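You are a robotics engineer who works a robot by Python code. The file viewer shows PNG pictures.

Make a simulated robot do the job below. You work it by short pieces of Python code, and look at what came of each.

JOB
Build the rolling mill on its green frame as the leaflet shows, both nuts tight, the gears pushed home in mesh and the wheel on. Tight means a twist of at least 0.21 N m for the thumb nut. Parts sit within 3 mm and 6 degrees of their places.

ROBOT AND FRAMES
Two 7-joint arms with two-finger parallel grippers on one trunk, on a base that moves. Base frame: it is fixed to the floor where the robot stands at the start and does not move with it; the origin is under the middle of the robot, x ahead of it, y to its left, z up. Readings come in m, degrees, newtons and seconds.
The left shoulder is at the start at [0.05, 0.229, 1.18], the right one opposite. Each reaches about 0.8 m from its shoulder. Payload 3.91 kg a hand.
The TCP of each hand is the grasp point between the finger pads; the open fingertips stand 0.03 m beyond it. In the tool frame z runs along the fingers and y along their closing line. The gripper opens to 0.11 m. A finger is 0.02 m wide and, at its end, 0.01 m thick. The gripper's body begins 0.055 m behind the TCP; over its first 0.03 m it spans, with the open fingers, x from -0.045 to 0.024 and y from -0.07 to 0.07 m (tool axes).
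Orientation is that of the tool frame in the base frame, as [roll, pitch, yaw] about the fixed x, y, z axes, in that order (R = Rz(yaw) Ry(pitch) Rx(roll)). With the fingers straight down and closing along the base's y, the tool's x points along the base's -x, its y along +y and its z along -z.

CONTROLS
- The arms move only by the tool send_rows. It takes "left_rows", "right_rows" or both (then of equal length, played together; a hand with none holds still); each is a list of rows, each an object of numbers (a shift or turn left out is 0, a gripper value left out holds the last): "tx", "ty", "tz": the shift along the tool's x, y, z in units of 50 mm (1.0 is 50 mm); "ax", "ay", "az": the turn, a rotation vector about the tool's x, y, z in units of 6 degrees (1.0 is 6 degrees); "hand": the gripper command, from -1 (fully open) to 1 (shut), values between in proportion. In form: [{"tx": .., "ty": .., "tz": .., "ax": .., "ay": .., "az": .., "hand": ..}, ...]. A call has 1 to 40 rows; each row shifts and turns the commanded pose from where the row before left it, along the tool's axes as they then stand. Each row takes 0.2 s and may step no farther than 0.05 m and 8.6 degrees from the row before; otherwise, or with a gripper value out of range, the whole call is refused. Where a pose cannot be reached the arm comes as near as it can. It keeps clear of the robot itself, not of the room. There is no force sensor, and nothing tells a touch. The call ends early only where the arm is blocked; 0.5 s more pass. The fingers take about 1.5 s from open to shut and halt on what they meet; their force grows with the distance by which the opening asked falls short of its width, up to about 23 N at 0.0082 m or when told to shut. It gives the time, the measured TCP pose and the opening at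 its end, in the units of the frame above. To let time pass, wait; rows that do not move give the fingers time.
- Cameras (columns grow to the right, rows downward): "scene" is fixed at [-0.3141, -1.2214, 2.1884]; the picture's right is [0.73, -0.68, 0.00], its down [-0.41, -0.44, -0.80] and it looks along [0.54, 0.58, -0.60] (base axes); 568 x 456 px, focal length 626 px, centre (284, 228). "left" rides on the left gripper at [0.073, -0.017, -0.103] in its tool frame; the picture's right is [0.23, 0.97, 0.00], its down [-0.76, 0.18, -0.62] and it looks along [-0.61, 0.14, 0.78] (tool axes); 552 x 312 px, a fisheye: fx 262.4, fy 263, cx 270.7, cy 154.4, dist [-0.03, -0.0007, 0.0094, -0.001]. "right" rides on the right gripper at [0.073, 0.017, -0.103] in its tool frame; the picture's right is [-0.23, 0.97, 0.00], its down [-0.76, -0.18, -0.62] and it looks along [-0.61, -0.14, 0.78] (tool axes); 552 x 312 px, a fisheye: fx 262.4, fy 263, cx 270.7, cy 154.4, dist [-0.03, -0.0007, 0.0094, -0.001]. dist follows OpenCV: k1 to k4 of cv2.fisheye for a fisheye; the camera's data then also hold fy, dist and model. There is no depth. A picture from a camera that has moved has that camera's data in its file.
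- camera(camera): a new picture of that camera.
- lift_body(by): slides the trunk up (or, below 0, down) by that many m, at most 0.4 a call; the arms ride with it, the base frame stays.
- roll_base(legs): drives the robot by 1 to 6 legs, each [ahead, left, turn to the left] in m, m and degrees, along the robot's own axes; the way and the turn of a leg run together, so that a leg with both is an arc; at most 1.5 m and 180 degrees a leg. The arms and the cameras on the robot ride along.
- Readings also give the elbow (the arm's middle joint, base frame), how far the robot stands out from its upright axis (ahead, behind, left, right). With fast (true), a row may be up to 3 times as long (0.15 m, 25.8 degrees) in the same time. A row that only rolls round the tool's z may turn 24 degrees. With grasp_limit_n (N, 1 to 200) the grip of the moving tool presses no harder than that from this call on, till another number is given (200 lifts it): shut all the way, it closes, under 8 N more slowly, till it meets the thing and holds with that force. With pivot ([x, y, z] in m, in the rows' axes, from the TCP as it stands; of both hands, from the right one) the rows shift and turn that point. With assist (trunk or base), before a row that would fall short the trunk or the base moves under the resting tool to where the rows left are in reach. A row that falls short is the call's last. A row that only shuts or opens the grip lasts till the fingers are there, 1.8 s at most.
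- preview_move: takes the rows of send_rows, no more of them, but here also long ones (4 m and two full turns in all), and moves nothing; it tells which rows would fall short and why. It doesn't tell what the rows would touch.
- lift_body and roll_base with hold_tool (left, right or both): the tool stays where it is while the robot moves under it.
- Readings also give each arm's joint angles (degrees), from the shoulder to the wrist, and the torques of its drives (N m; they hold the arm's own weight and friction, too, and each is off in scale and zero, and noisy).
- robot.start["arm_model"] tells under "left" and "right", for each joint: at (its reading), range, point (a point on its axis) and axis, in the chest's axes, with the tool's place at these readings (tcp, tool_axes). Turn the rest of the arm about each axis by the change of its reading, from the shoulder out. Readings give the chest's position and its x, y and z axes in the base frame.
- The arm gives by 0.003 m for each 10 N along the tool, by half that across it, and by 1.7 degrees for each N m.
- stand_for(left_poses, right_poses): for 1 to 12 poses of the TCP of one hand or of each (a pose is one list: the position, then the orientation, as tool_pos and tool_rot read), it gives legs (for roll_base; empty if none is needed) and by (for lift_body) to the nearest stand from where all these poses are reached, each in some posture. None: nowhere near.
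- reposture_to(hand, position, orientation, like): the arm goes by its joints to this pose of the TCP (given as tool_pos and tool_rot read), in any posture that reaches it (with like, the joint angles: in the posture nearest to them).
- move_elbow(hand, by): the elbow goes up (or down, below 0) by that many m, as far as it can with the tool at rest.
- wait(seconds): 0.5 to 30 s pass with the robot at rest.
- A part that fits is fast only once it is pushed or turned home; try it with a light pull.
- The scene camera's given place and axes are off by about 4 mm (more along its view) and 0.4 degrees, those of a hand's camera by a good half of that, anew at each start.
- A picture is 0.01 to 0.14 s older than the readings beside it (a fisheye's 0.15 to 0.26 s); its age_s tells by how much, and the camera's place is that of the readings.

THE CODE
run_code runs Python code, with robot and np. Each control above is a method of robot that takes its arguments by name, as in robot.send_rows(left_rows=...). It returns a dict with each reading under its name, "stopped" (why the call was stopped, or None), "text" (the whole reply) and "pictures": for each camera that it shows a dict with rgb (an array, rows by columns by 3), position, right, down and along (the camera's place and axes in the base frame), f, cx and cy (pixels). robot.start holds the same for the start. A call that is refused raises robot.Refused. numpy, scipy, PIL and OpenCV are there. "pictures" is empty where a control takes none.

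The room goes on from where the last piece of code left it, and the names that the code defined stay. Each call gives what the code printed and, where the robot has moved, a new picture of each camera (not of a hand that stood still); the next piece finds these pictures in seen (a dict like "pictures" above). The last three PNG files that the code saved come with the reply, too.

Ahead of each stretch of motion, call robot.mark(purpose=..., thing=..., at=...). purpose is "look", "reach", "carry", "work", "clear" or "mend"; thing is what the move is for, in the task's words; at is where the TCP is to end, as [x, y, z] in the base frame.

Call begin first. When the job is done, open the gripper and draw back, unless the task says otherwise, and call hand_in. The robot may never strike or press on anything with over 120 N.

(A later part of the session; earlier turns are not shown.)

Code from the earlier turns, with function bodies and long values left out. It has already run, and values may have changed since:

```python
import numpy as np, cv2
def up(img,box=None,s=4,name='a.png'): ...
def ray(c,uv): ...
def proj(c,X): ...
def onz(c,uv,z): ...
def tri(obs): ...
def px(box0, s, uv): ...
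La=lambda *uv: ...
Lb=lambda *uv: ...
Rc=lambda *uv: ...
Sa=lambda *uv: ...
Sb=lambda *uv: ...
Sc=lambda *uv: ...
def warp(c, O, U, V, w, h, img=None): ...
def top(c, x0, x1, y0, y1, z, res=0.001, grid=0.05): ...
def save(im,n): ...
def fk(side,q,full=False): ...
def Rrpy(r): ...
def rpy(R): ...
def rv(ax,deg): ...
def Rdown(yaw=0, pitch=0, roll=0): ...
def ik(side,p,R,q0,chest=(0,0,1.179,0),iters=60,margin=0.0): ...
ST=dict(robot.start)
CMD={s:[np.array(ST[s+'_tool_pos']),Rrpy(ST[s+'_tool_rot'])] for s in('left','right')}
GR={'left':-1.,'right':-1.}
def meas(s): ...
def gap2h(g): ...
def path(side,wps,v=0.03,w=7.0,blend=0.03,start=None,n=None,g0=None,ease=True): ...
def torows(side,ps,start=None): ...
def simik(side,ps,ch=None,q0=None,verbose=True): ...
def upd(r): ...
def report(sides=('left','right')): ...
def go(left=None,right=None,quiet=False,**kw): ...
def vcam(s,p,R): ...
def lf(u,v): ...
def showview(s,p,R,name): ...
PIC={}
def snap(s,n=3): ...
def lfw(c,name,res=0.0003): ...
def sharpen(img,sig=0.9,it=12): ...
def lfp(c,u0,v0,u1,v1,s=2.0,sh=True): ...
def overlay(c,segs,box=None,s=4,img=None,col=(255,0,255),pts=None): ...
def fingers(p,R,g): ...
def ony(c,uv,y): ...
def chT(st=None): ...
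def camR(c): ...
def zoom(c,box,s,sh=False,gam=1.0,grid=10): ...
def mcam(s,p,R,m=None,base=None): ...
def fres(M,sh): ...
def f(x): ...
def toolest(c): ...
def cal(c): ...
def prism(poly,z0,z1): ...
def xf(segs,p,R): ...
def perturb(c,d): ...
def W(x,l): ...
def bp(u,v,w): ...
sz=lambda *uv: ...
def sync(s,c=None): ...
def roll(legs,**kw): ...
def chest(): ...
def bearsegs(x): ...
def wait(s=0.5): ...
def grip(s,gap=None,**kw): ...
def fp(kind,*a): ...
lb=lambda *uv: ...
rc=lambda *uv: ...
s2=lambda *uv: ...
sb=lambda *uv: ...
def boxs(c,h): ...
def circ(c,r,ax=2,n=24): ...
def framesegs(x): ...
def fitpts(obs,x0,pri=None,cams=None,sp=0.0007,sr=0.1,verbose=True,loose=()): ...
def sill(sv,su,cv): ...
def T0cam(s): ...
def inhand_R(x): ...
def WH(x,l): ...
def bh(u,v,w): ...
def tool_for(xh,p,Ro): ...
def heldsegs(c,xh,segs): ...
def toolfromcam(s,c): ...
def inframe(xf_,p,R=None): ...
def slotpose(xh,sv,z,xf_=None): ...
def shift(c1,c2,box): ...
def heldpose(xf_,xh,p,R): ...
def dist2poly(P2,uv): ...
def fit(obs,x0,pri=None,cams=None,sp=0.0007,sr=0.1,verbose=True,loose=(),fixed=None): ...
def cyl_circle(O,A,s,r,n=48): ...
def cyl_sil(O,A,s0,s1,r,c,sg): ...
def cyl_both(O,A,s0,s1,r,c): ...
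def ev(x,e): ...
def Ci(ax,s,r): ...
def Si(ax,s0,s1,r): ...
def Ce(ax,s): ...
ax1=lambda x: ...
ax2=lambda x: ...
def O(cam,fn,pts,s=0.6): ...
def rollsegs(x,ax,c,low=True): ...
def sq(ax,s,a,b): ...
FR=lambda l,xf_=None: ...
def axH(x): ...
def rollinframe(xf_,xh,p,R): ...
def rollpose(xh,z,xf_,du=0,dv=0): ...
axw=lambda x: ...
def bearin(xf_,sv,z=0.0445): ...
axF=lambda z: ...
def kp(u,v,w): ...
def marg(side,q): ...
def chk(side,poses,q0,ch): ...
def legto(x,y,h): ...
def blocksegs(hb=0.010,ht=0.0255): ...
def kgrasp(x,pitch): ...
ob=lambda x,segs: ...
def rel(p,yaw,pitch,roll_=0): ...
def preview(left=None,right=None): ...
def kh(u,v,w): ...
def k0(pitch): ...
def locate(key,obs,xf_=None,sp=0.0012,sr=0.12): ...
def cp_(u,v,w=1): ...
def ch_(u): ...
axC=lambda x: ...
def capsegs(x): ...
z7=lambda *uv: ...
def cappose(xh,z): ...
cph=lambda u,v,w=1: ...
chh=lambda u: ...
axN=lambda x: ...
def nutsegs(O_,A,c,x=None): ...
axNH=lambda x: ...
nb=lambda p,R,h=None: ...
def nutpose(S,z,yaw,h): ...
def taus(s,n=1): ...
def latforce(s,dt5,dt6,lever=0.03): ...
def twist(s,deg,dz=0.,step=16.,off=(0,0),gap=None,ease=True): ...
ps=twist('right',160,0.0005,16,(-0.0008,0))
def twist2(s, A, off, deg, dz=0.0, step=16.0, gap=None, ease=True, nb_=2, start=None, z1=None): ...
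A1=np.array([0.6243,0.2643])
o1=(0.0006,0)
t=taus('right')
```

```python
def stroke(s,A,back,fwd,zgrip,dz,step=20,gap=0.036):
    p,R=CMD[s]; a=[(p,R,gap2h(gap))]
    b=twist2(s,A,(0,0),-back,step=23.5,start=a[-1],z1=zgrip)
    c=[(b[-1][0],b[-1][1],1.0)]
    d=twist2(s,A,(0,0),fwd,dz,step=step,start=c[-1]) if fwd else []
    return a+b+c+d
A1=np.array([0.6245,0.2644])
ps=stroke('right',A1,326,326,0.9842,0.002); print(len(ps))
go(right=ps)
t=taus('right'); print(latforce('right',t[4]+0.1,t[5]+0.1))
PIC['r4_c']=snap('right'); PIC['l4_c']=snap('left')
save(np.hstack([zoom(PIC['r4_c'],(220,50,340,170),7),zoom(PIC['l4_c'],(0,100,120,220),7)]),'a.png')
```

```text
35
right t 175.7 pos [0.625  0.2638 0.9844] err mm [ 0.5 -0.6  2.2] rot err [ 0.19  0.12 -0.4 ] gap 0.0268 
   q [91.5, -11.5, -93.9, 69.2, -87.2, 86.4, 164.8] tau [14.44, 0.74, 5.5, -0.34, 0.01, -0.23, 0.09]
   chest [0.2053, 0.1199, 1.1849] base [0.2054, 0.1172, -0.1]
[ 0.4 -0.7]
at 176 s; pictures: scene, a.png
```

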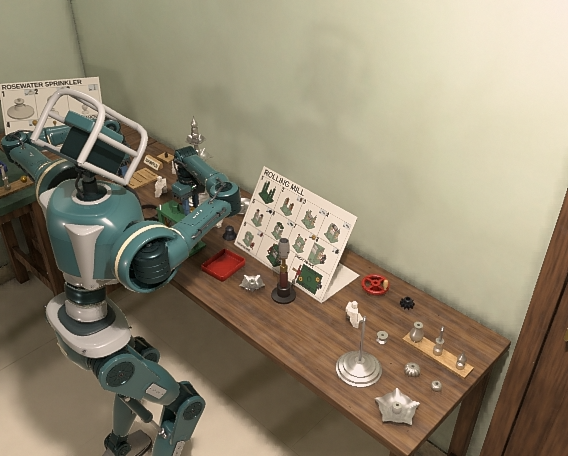

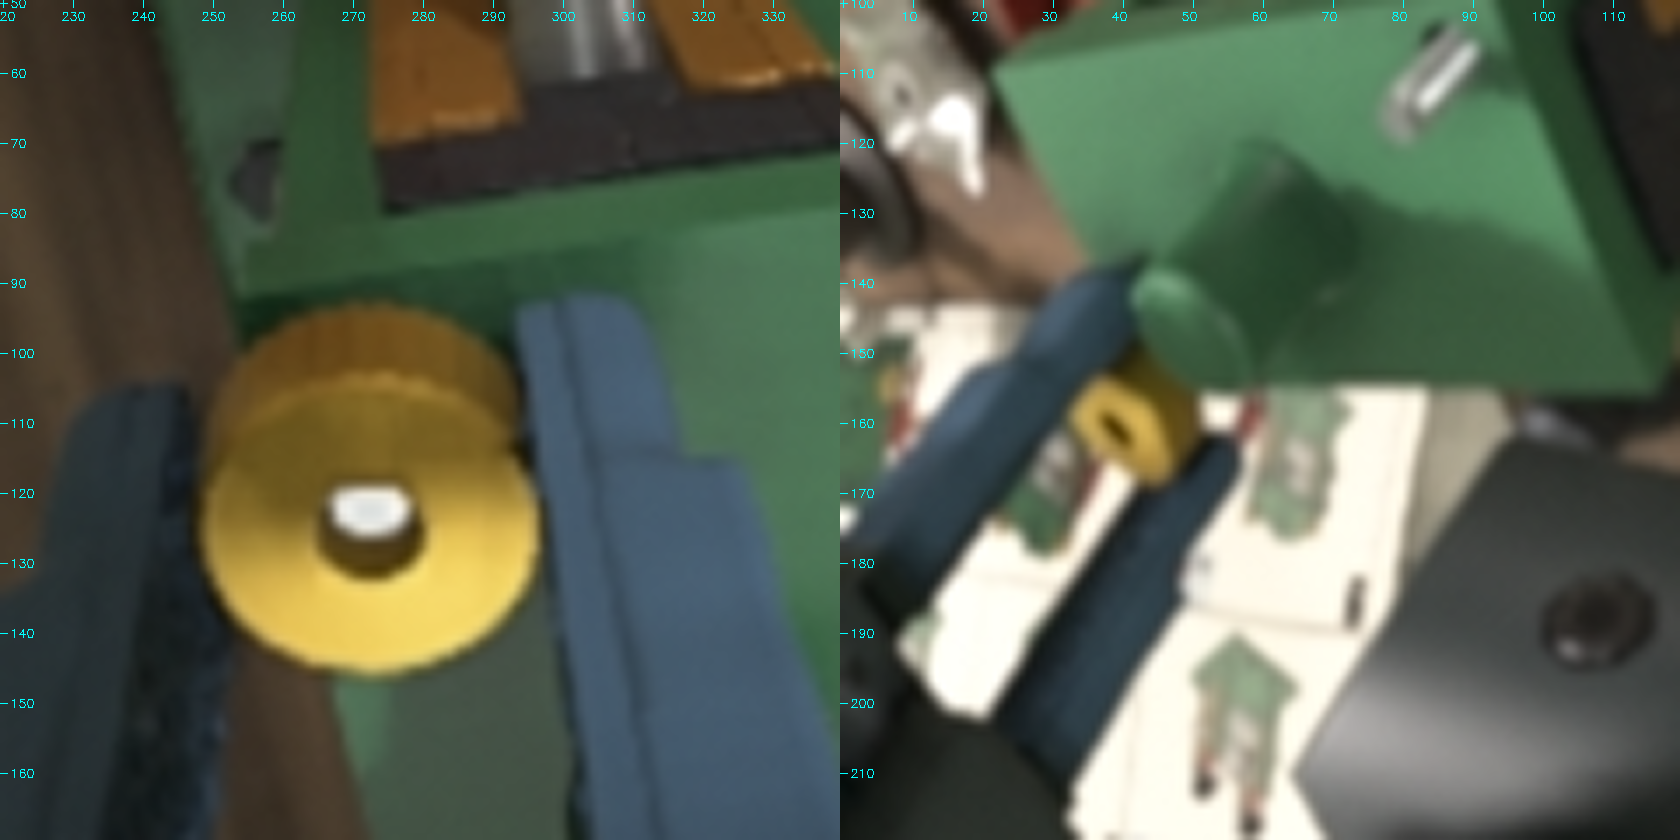

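```python
ps=stroke('right',A1,326,326,0.9830,0.0015)
go(right=ps)
t=taus('right'); print(latforce('right',t[4]+0.1,t[5]+0.1))
PIC['r4_d']=snap('right'); PIC['l4_d']=snap('left')
save(np.hstack([zoom(PIC['r4_c'],(220,50,340,170),7),zoom(PIC['r4_d'],(220,50,340,170),7)]),'a.png')
```

```text
right t 183.9 pos [0.625  0.264  0.9839] err mm [ 0.5 -0.4  2.4] rot err [ 0.38  0.24 -0.1 ] gap 0.027 
   q [91.7, -11.5, -94.2, 69.1, -86.5, 86.0, 164.3] tau [15.04, 1.69, 5.64, -1.38, -0.2, 0.02, 0.08]
   chest [0.2054, 0.1201, 1.1846] base [0.2053, 0.1172, -0.1]
[-0.4  0.6]
at 184 s; pictures: scene, a.png
```

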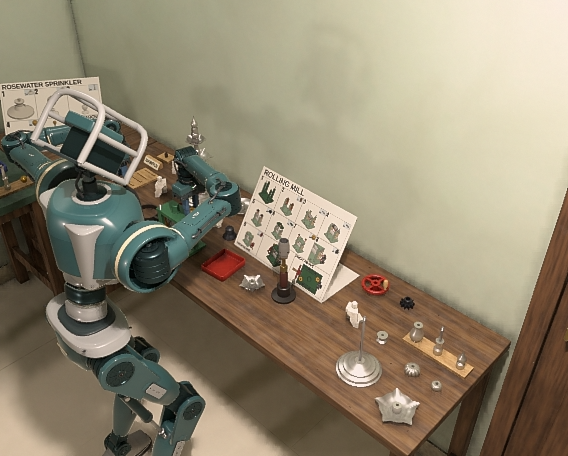

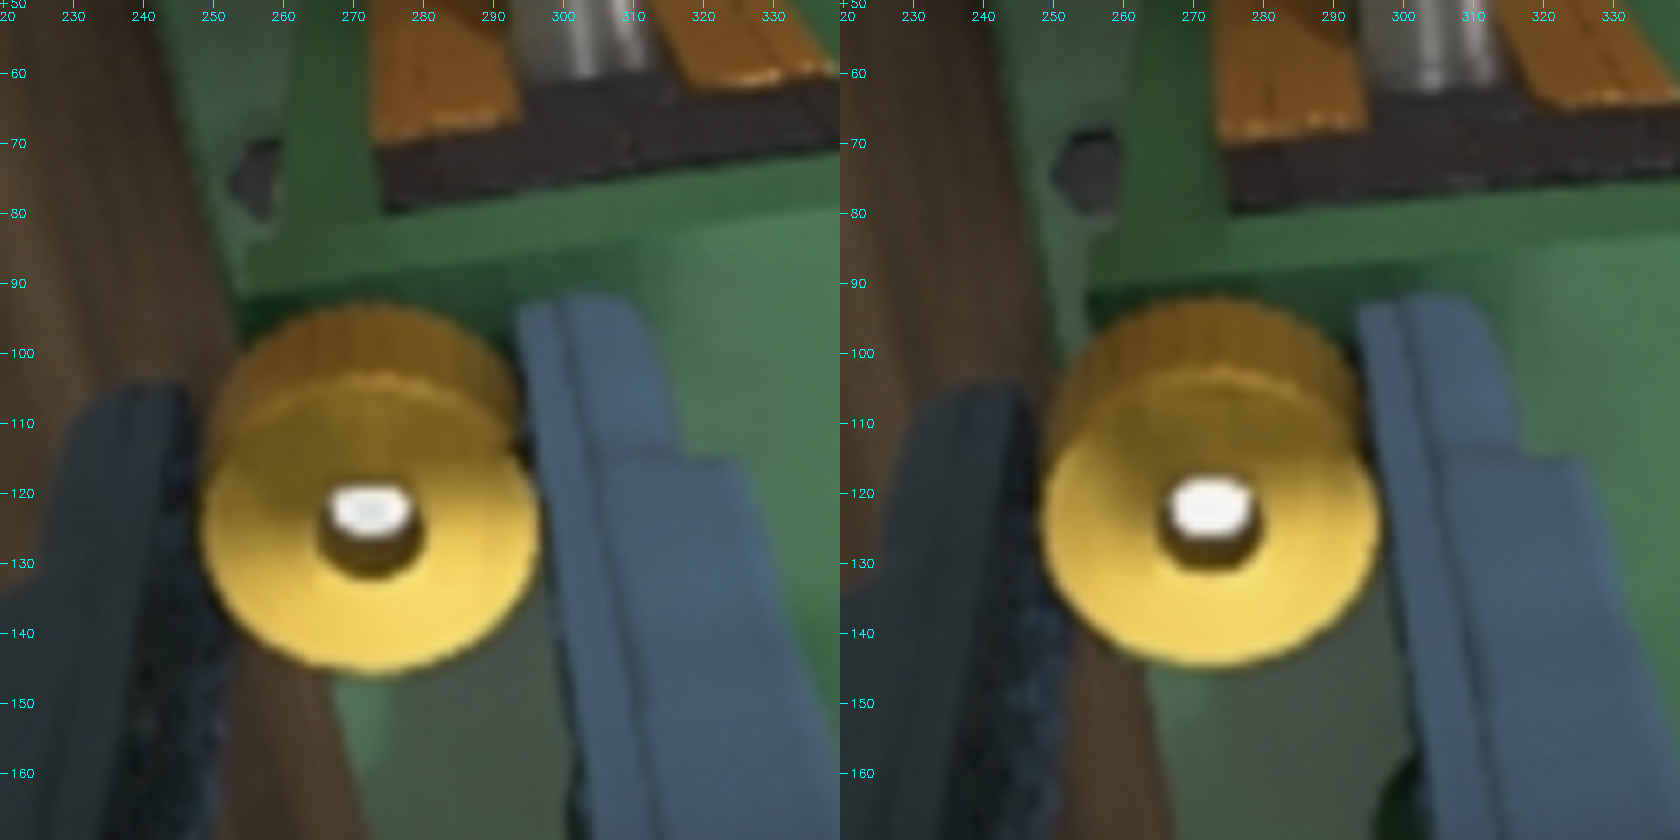

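```python
save(np.hstack([zoom(PIC[k],(10,20,180,190),3.8) if False else zoom(PIC[k],(10,20,176,190),4) for k in('l4_a','l4_c','l4_d')]),'a.png')
save(np.vstack([zoom(PIC[k],(100,0,480,200),4) for k in('r4_c','r4_d')]),'b.png')
for k in('l4_a','l4_c','l4_d'): print(PIC[k]['position'],PIC[k]['tool'][0])
for k in('r4_c','r4_d'): print(rpy(PIC[k]['tool'][1]),PIC[k]['tool'][0])
```

```text
[0.4553 0.538  1.1279] [0.5346 0.5393 1.0297]
[0.4545 0.5373 1.1266] [0.5352 0.5405 1.0309]
[0.4544 0.5374 1.1263] [0.5351 0.5407 1.0306]
[179.9   0.2 -84.4] [0.625  0.2638 0.9844]
[179.8   0.4 -84.1] [0.625  0.264  0.9839]
at 184 s; pictures: a.png, b.png
```

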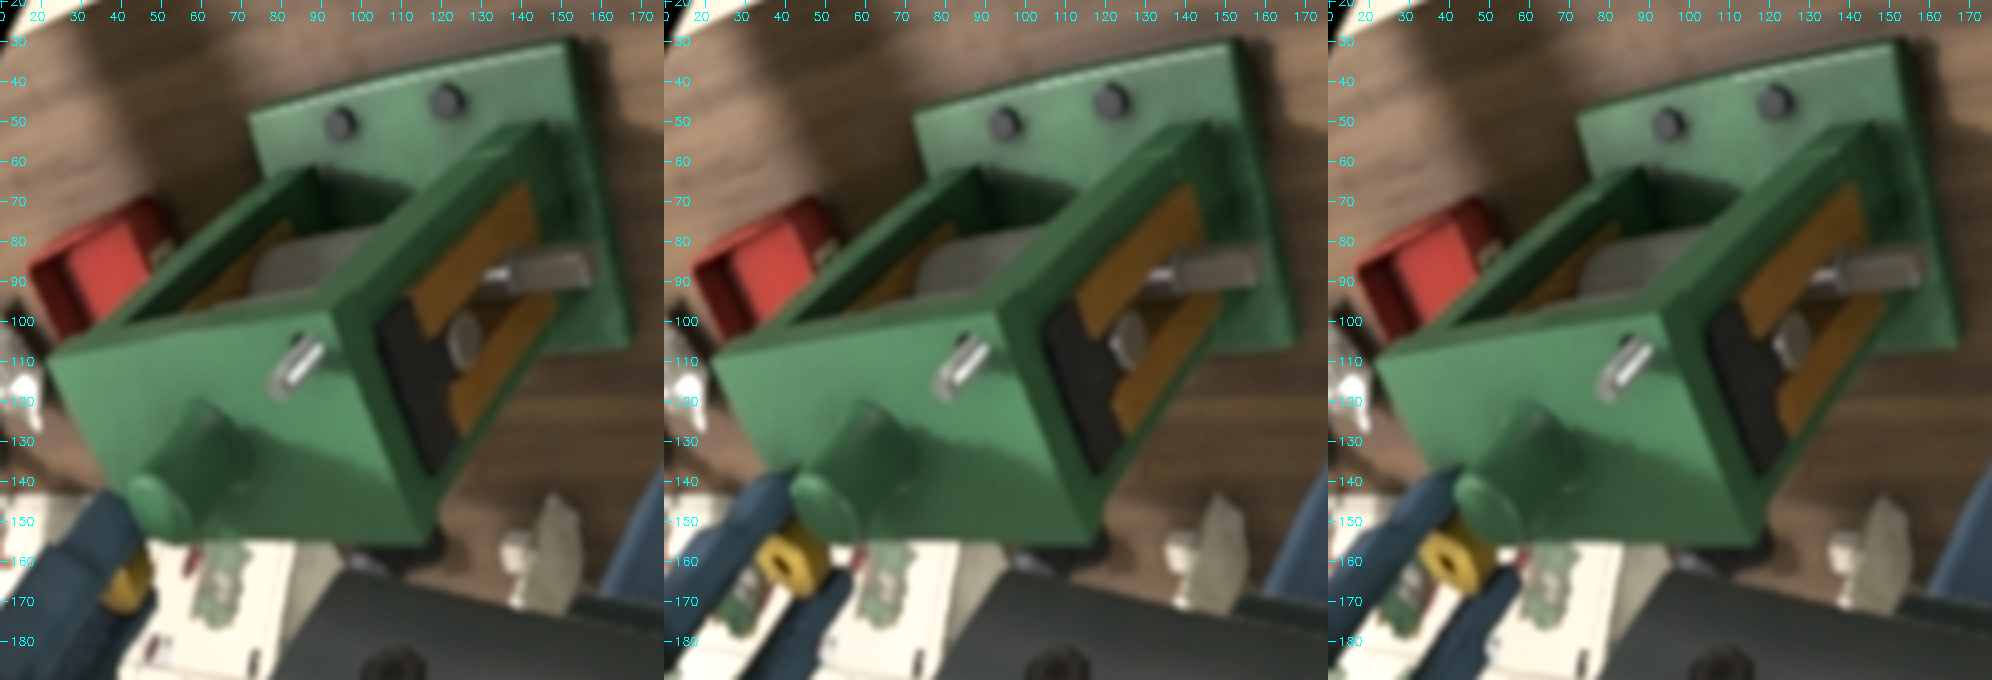

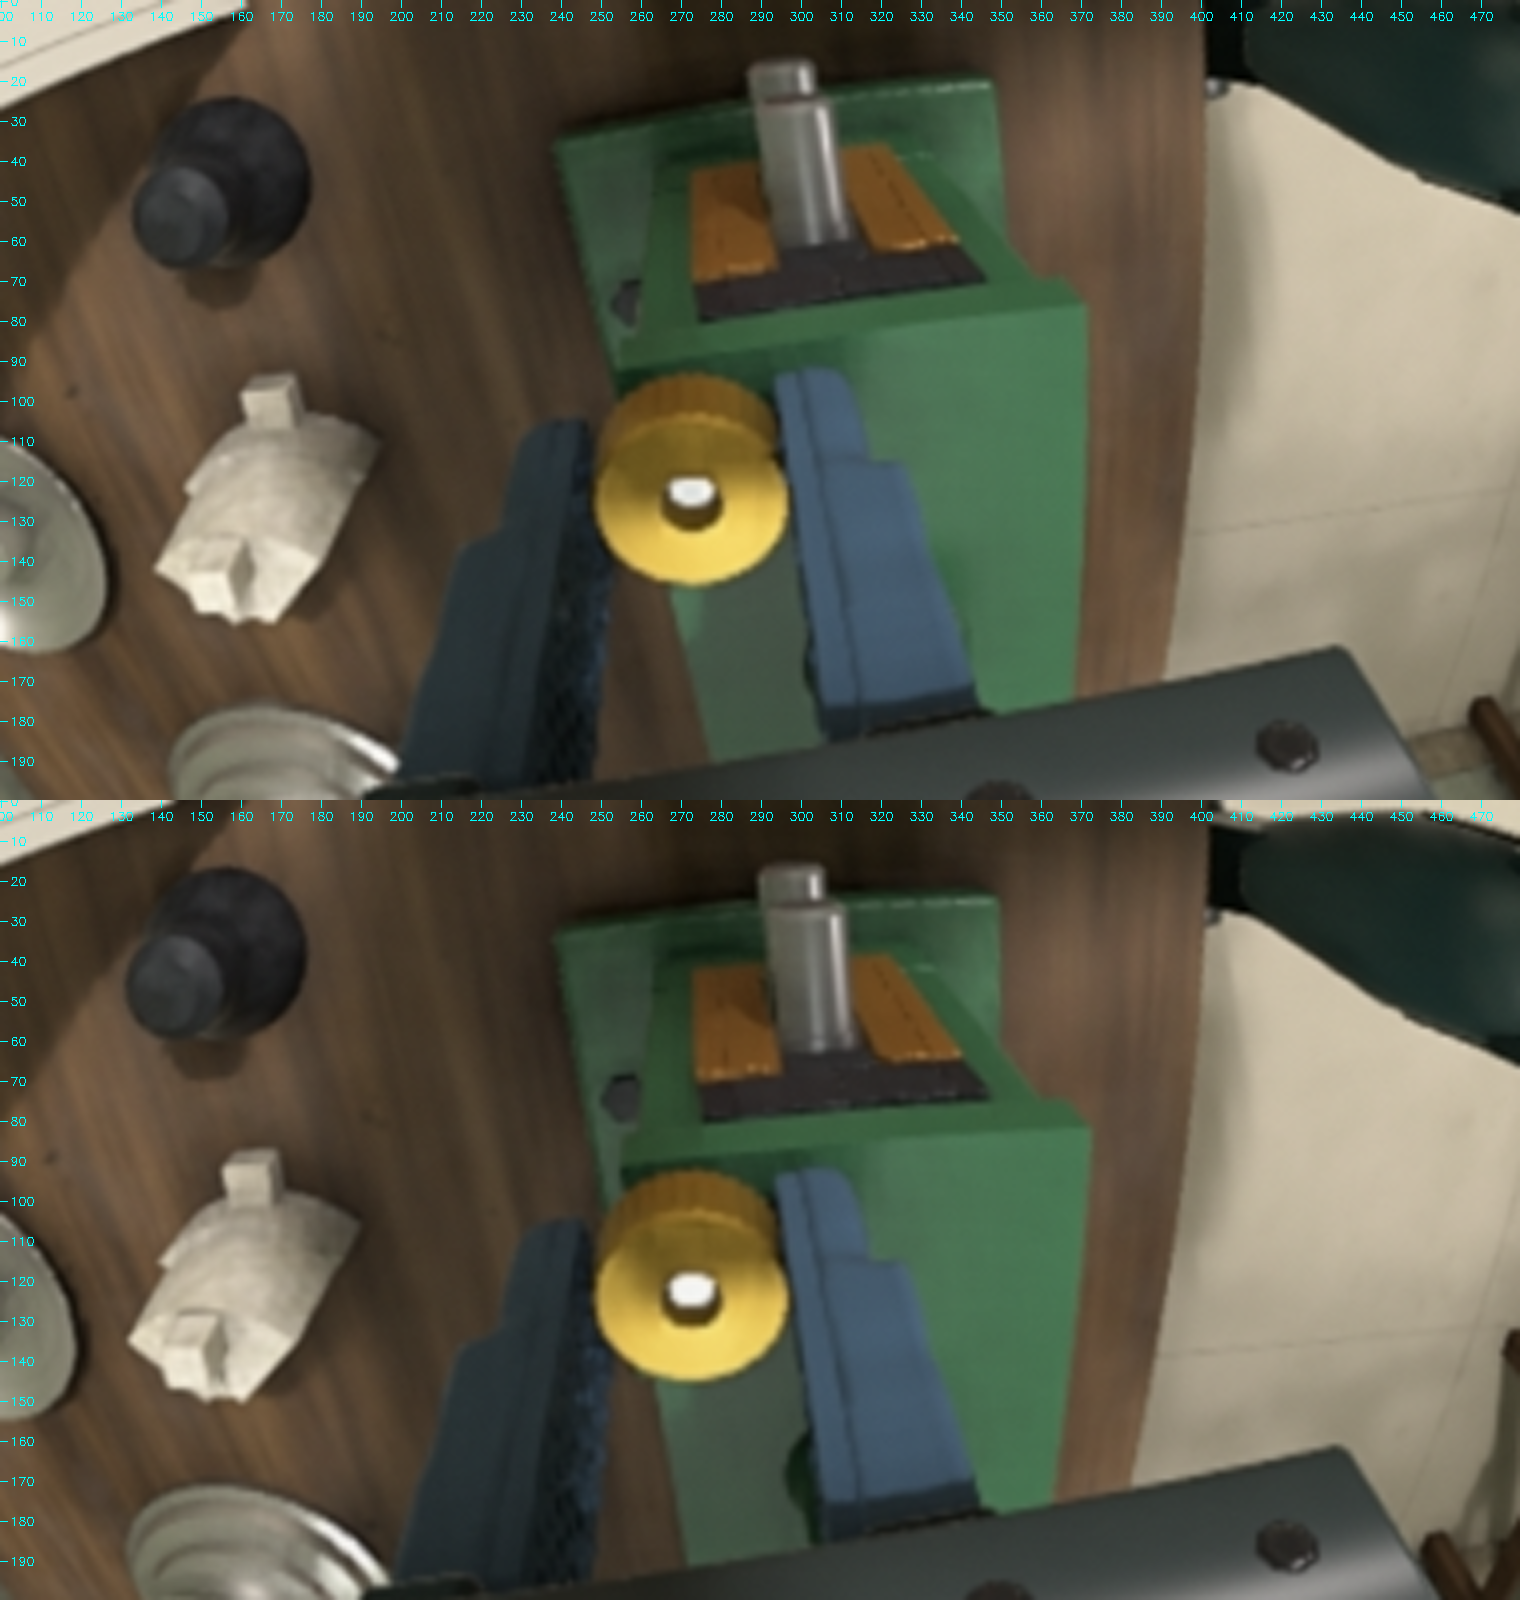

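```python
ps=stroke('right',A1,326,326,0.9813,0.0011)
go(right=ps)
t=taus('right'); print(latforce('right',t[4]+0.1,t[5]+0.1))
PIC['r4_e']=snap('right')
save(np.hstack([zoom(PIC['r4_d'],(220,50,340,170),7),zoom(PIC['r4_e'],(220,50,340,170),7)]),'a.png')
```

```text
right t 192.2 pos [0.6258 0.2644 0.9824] err mm [1.3 0.  2.2] rot err [0.5  0.05 0.  ] gap 0.027 
   q [92.0, -11.4, -94.7, 69.3, -86.2, 85.6, 164.4] tau [15.04, 1.9, 4.97, -1.52, -0.29, 0.58, 0.15]
   chest [0.206, 0.1194, 1.1831] base [0.2053, 0.1172, -0.1]
[-0.3  3.2]
at 192 s; pictures: scene, a.png
```

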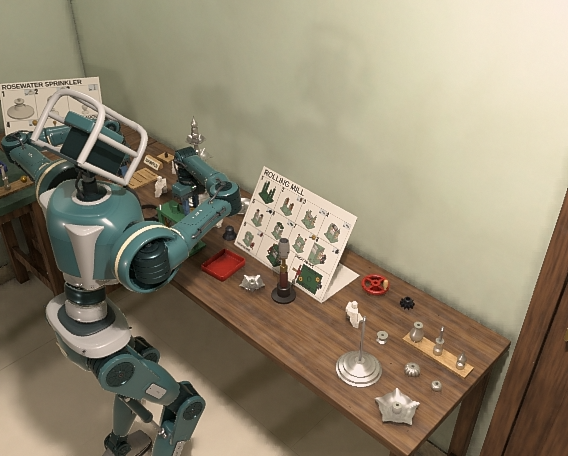

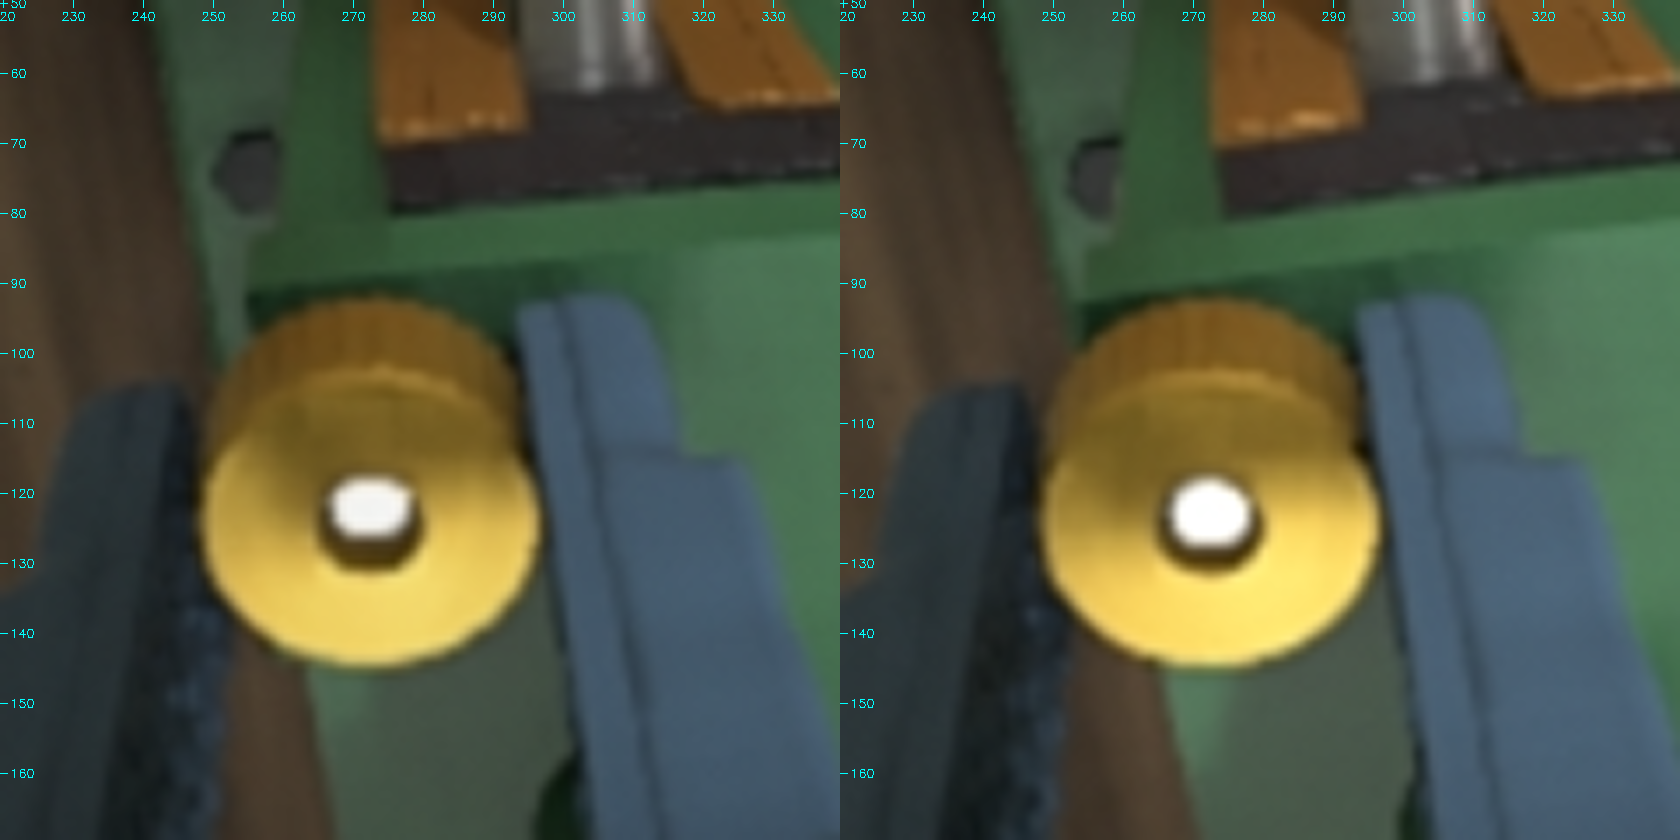

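```python
ps=stroke('right',A1,326,326,0.9803,0.0011)
go(right=ps)
t=taus('right'); print(latforce('right',t[4]+0.1,t[5]+0.1))
PIC['r4_f']=snap('right')
save(np.hstack([zoom(PIC['r4_e'],(220,50,340,170),7),zoom(PIC['r4_f'],(220,50,340,170),7)]),'a.png')
r=robot.camera(camera='right'); print([k for k in r]); 
print([robot.camera(camera='right').get('right_joint torques',[None])[-1] for _ in range(6)])
```

```text
right t 200.5 pos [0.6261 0.2664 0.9793] err mm [1.6 2.  0.1] rot err [0.09 0.11 0.2 ] gap 0.0267 
   q [92.4, -11.7, -95.1, 68.9, -85.6, 85.4, 164.1] tau [15.14, 2.06, 5.61, -2.02, -0.24, 0.56, 0.3]
   chest [0.2065, 0.119, 1.1809] base [0.2054, 0.1172, -0.1]
[-0.1  3.1]
['stopped', 'text', 'taken', 'pictures']
[None, None, None, None, None, None]
at 200 s; pictures: scene, a.png
```

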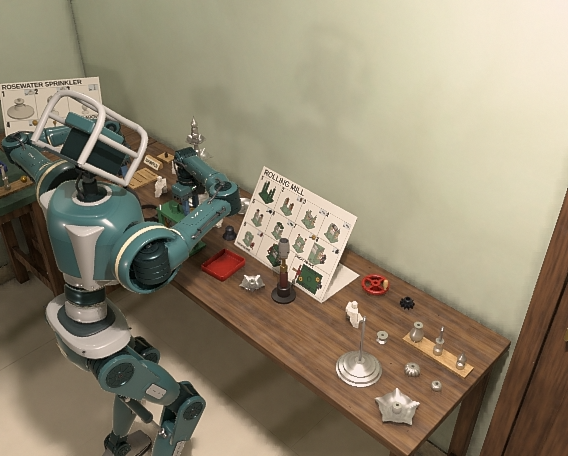

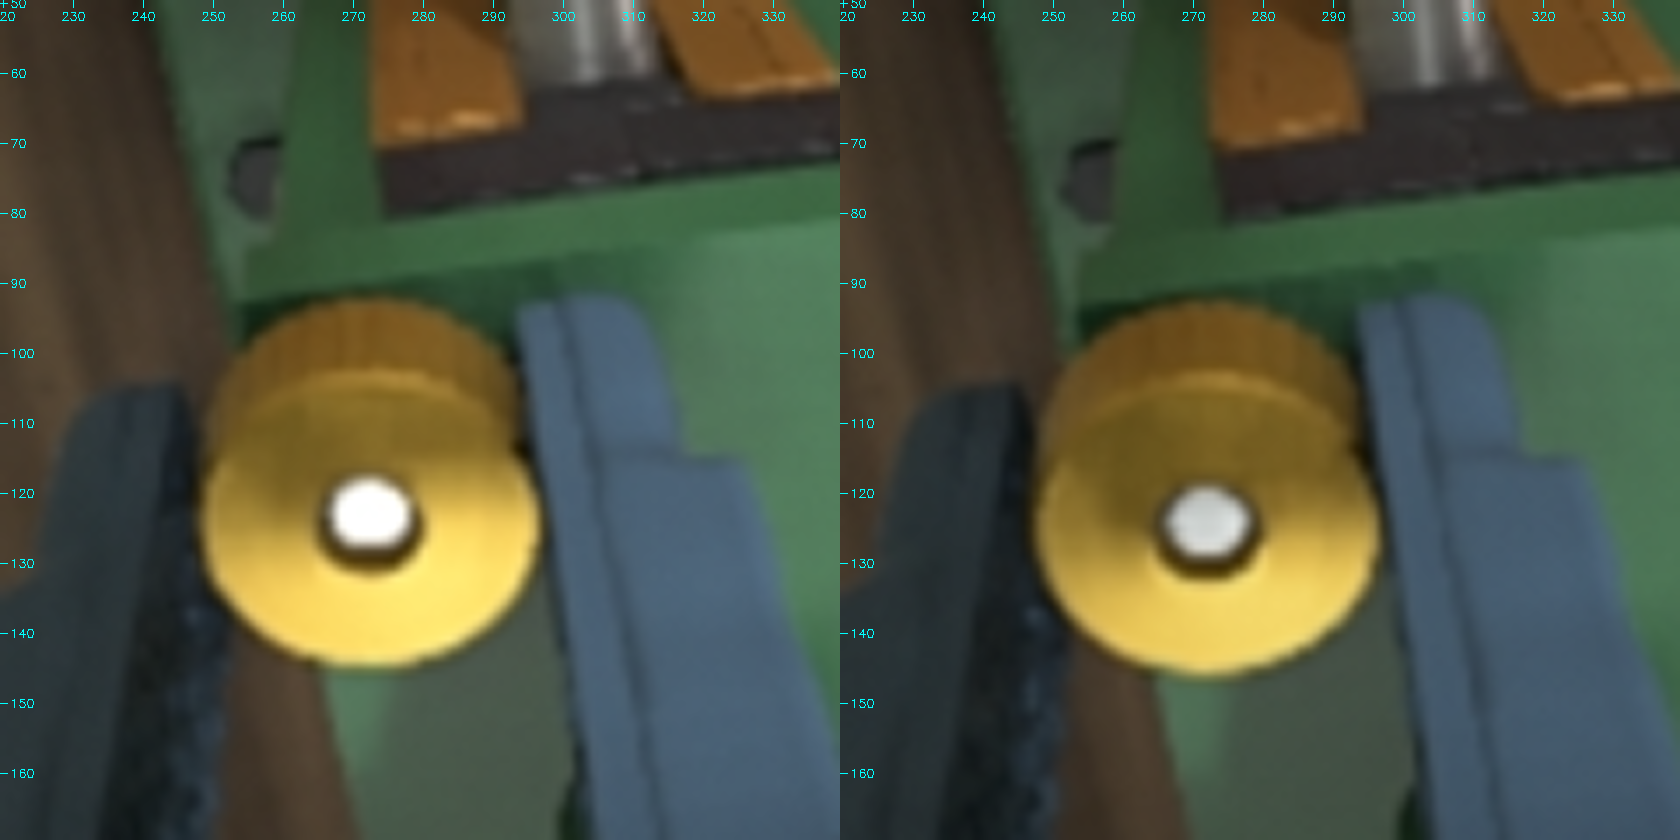

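```python
wait(); print(taus('right')); PIC['r4_g']=snap('right',6)
go(right=twist2('right',A1+[0,0.0003],(0,0),4,0.0,step=4,ease=False,nb_=1))
PIC['r4_h']=snap('right',6)
save(np.vstack([zoom(PIC[k],(240,85,305,120),26,sh=True,gam=0.7) for k in('r4_g','r4_h')]),'a.png')
print(ST["right joints allow a turn about the tool's z of"])
```

```text
[14.68  3.37  5.26 -2.01 -0.31  0.5   0.12]
right t 201.5 pos [0.6245 0.2641 0.9784] err mm [ 0.  -0.6 -0.8] rot err [0.39 0.21 0.1 ] gap 0.0269 
   q [92.4, -11.6, -95.1, 68.9, -85.5, 85.4, 168.0] tau [15.28, 2.54, 5.77, -1.31, -0.35, -0.1, 0.38]
   chest [0.2062, 0.1186, 1.1809] base [0.2053, 0.1171, -0.1]
[0.0, -340.0]
at 201 s; pictures: scene, right, a.png
```

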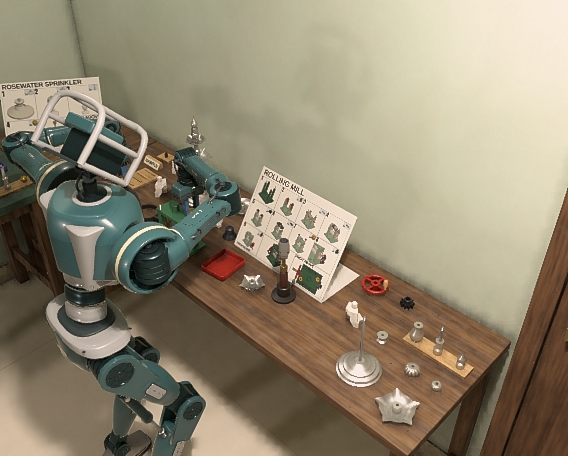

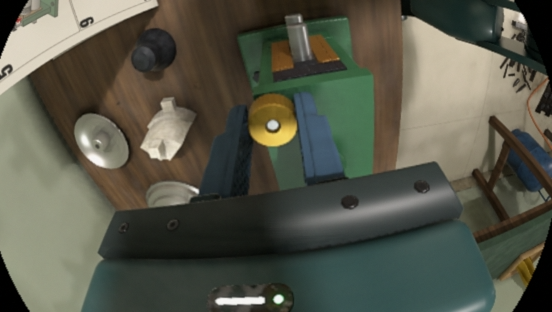

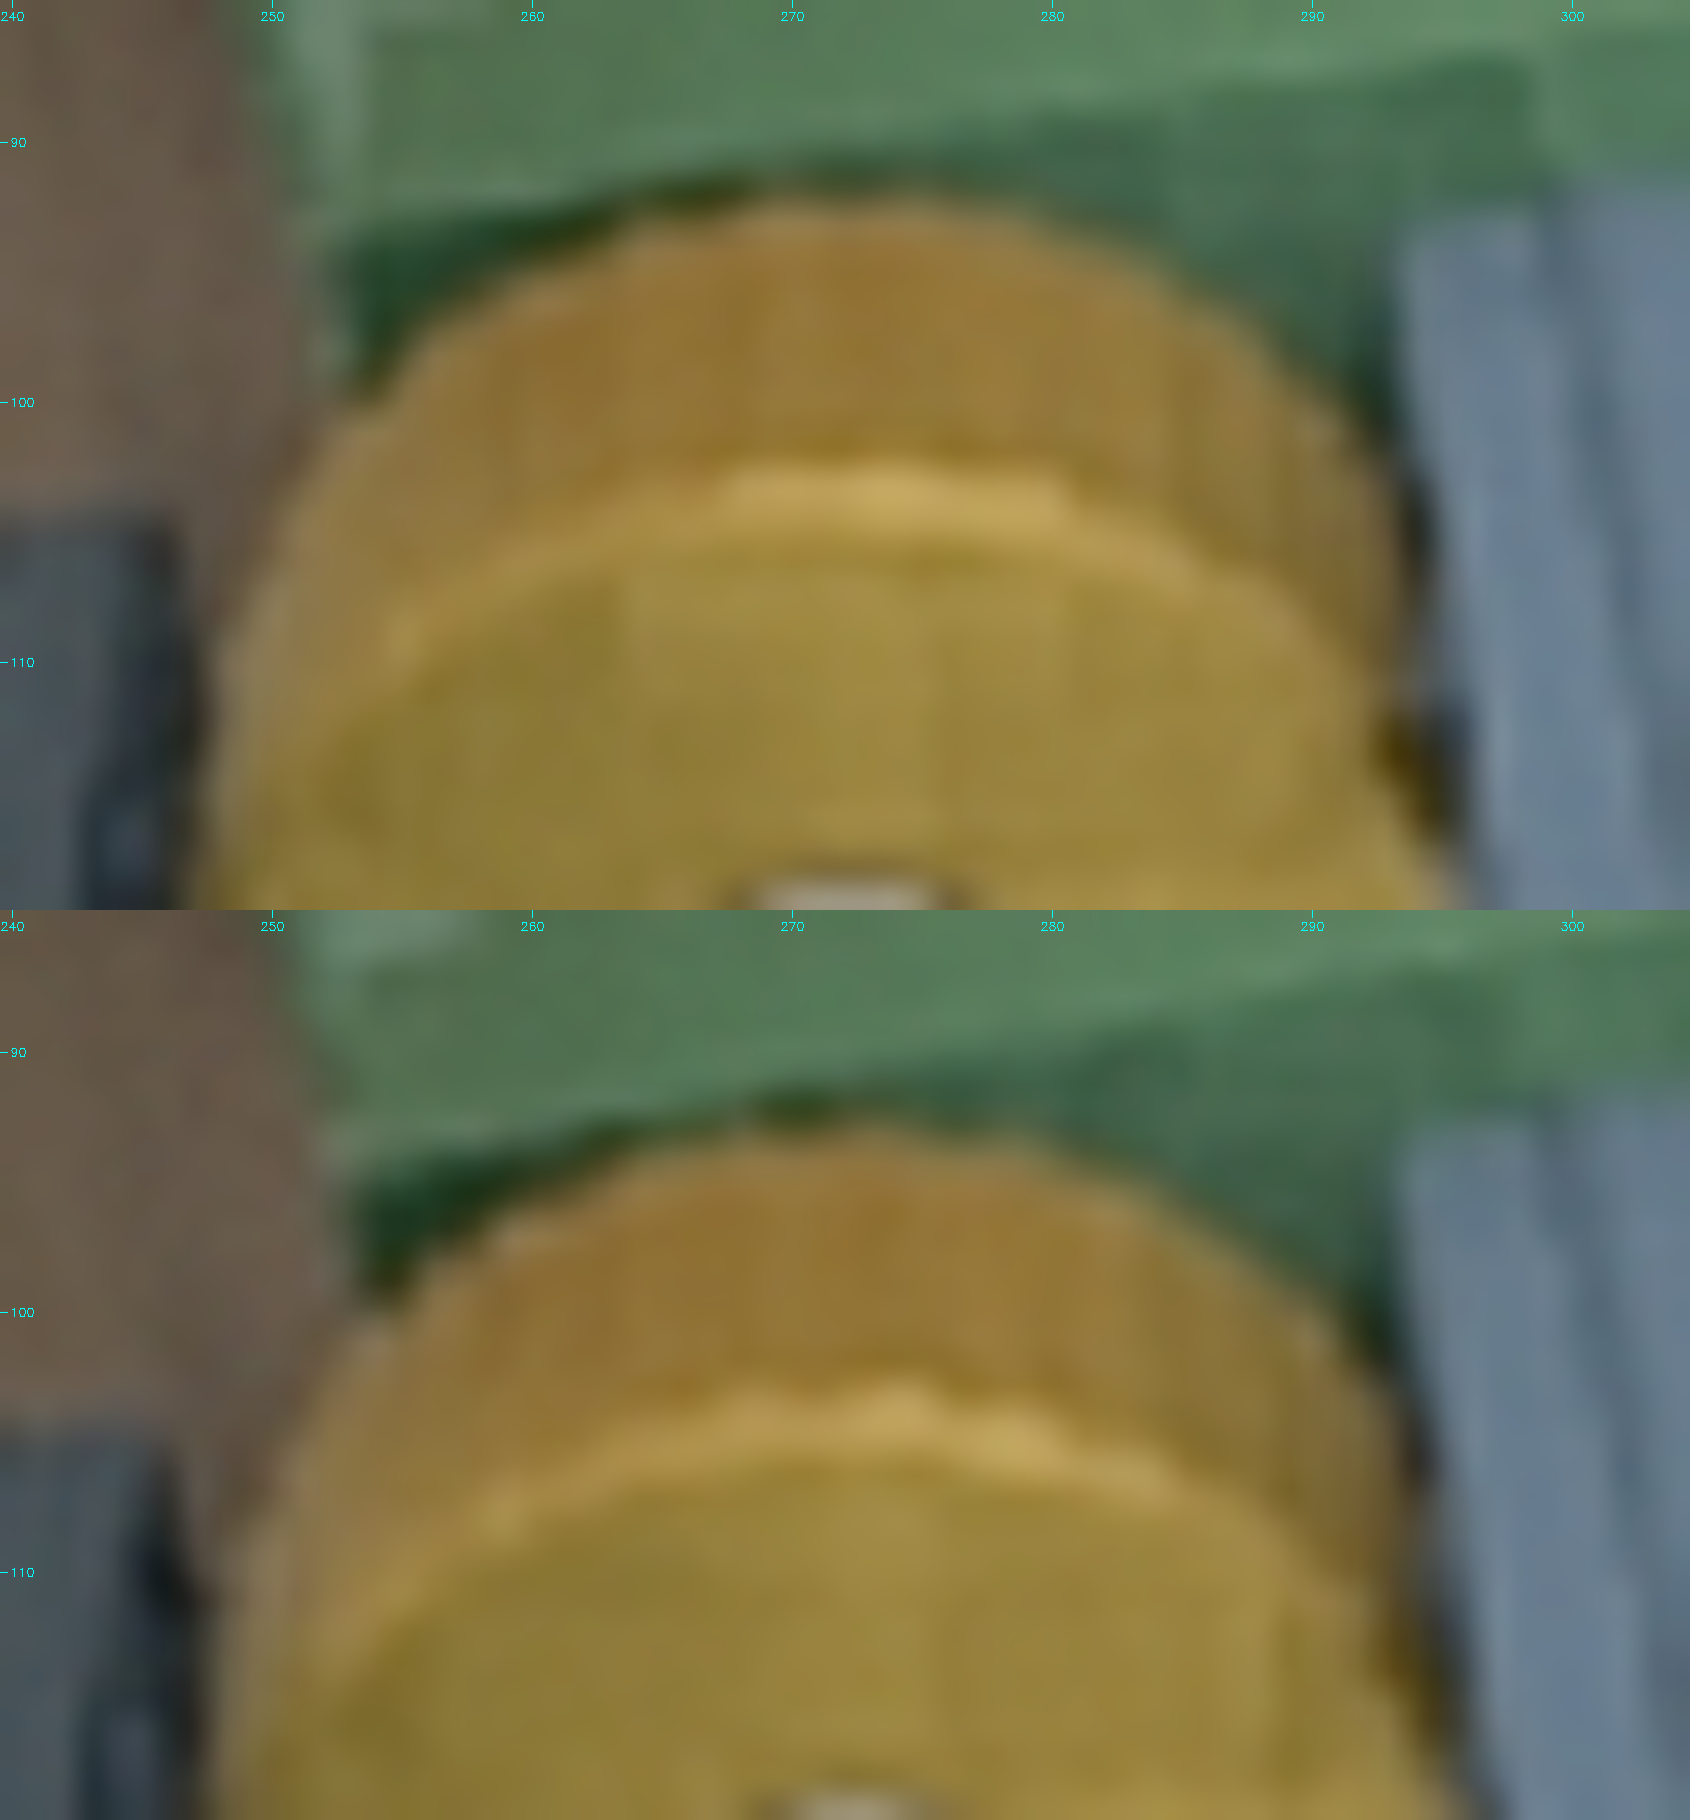

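```python
A1=np.array([0.6245,0.2646])
ps=stroke('right',A1,80,0,0.9797,0.0)
ps+=twist2('right',A1,(0,0),70,0.0002,step=14,start=ps[-1],ease=False)
go(right=ps)
PIC['r4_i']=snap('right',6)
save(np.hstack([zoom(PIC[k],(235,85,310,155),12) for k in('r4_h','r4_i')]),'a.png')
```

```text
right t 205.1 pos [0.6242 0.2646 0.9788] err mm [-0.3  0.  -0.7] rot err [ 0.45  0.3  -0.2 ] gap 0.0272 
   q [91.0, -11.6, -93.9, 68.9, -87.3, 86.3, 158.3] tau [14.63, 0.93, 6.36, -0.65, -0.27, -0.6, 0.24]
   chest [0.2065, 0.1194, 1.184] base [0.2053, 0.1172, -0.1]
at 205 s; pictures: scene, right, a.png
```

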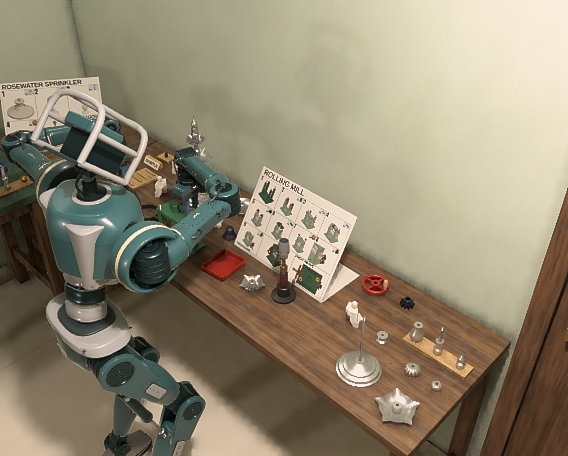

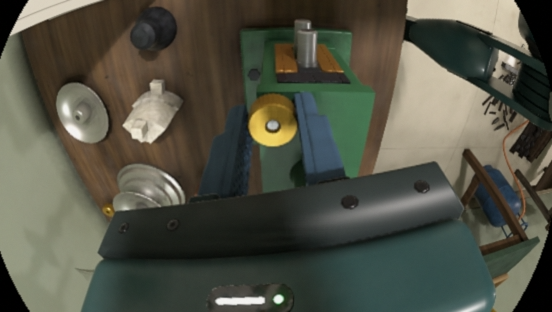

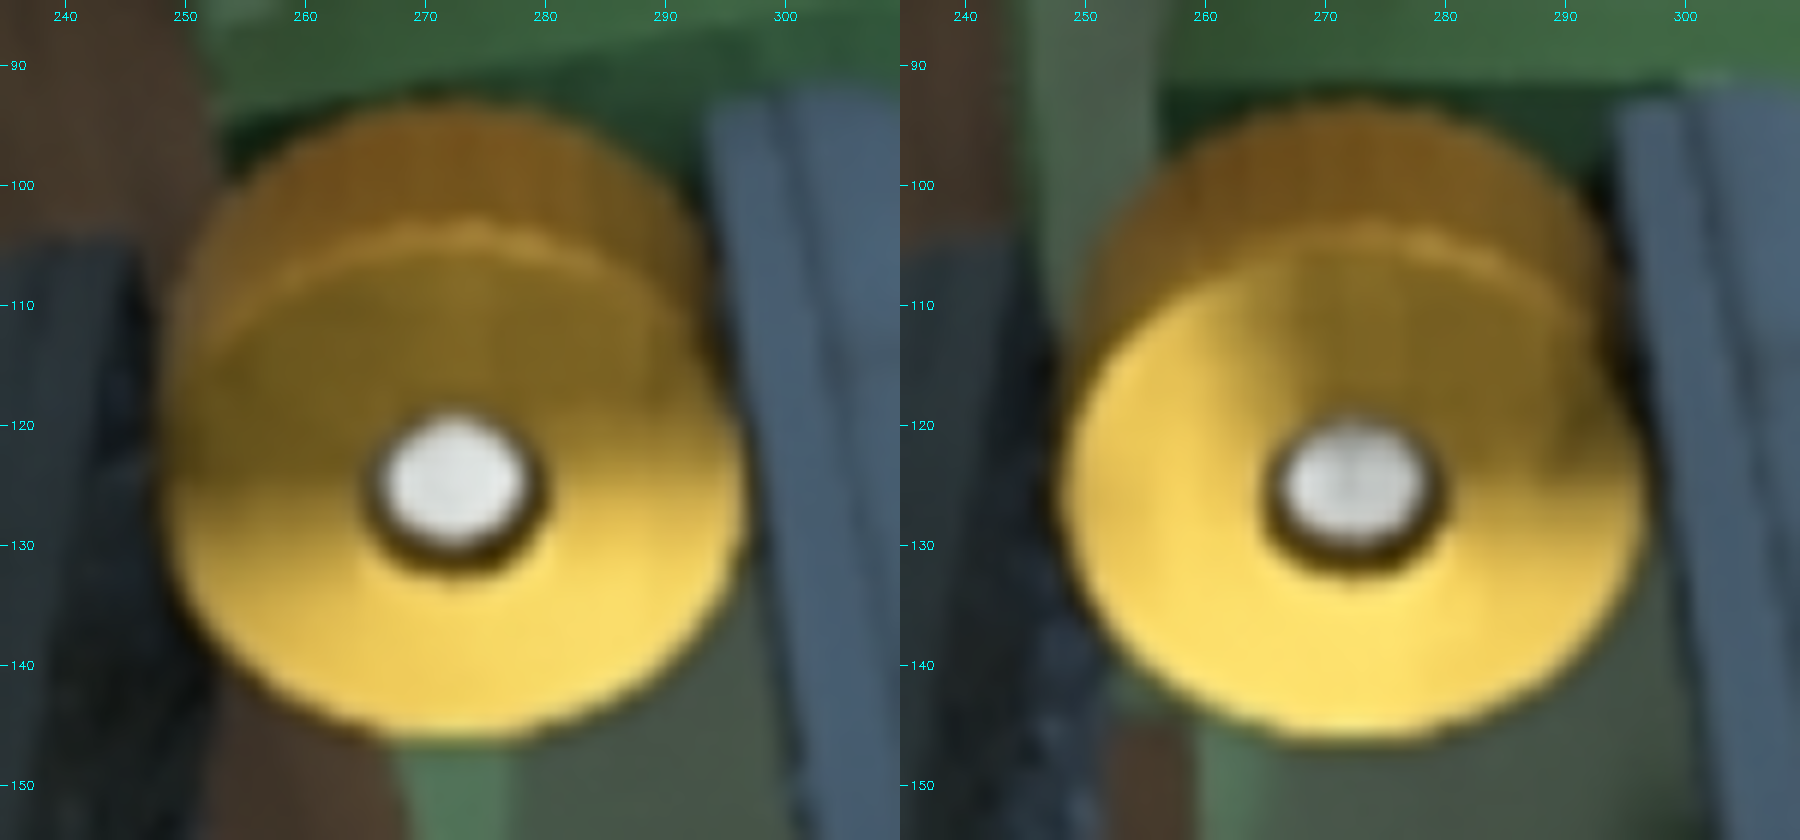

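```python
for k in ['r3_b','r3_c','r_g','l3_a','l_b','l_h','r_h','r3_k','r3_l','l_t','l_u']:
    c=cal(PIC[k]); print(k,np.round(c['position'],3),[proj(c,np.array([X]))[0].round(0).tolist() for X in ([0.945,-0.42,0.81],[0.94,-0.30,0.81],[0.875,0.635,0.81],[0.945,0.561,0.81])])
def crop(k,X,half=30,s=8,gam=0.7,sh=False):
    c=cal(PIC[k]); u,v=proj(c,np.array([X]))[0].round().astype(int); u=int(np.clip(u,half,552-half)); v=int(np.clip(v,half,312-half))
    return zoom(c,(u-half,v-half,u+half,v+half),s,gam=gam,sh=sh)
save(np.vstack([np.hstack([crop(k,X,30,6) for k in ['r3_b','r3_c','r_g','l3_a','l_b']]) for X in([0.945,-0.42,0.81],[0.94,-0.30,0.81])]),'a.png')
save(np.hstack([crop(k,[0.9,0.6,0.81],40,4) for k in ['l_h','r_h','r3_k','r3_l','l_t','l_u']]),'b.png')
print(ST['stands out'])
```

```text
r3_b [ 0.882 -0.539  0.969] [[406.0, 51.0], [495.0, 78.0], [621.0, 133.0], [606.0, 145.0]]
r3_c [ 0.882 -0.538  0.928] [[431.0, 80.0], [518.0, 105.0], [628.0, 143.0], [612.0, 155.0]]
r_g [ 0.597 -0.424  1.215] [[295.0, 126.0], [353.0, 117.0], [584.0, 83.0], [568.0, 100.0]]
l3_a [ 0.513 -0.207  1.14 ] [[47.0, 106.0], [89.0, 136.0], [377.0, 272.0], [351.0, 275.0]]
l_b [ 0.764 -0.092  1.261] [[95.0, 56.0], [144.0, 58.0], [506.0, 132.0], [482.0, 145.0]]
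l_h [0.55  0.547 1.182] [[156.0, -435.0], [141.0, -405.0], [74.0, 16.0], [45.0, -20.0]]
r_h [0.485 0.263 1.215] [[83.0, 189.0], [106.0, 185.0], [445.0, 122.0], [415.0, 146.0]]
r3_k [0.521 0.326 1.106] [[52.0, 231.0], [73.0, 232.0], [453.0, 181.0], [415.0, 211.0]]
r3_l [0.522 0.325 1.09 ] [[51.0, 234.0], [71.0, 235.0], [458.0, 187.0], [419.0, 216.0]]
l_t [0.621 0.242 1.111] [[188.0, -387.0], [161.0, -347.0], [88.0, 180.0], [55.0, 143.0]]
l_u [0.617 0.242 1.061] [[177.0, -419.0], [146.0, -378.0], [75.0, 197.0], [39.0, 159.0]]
[0.479, 0.295, 0.599, 0.295]
at 205 s; pictures: a.png, b.png
```

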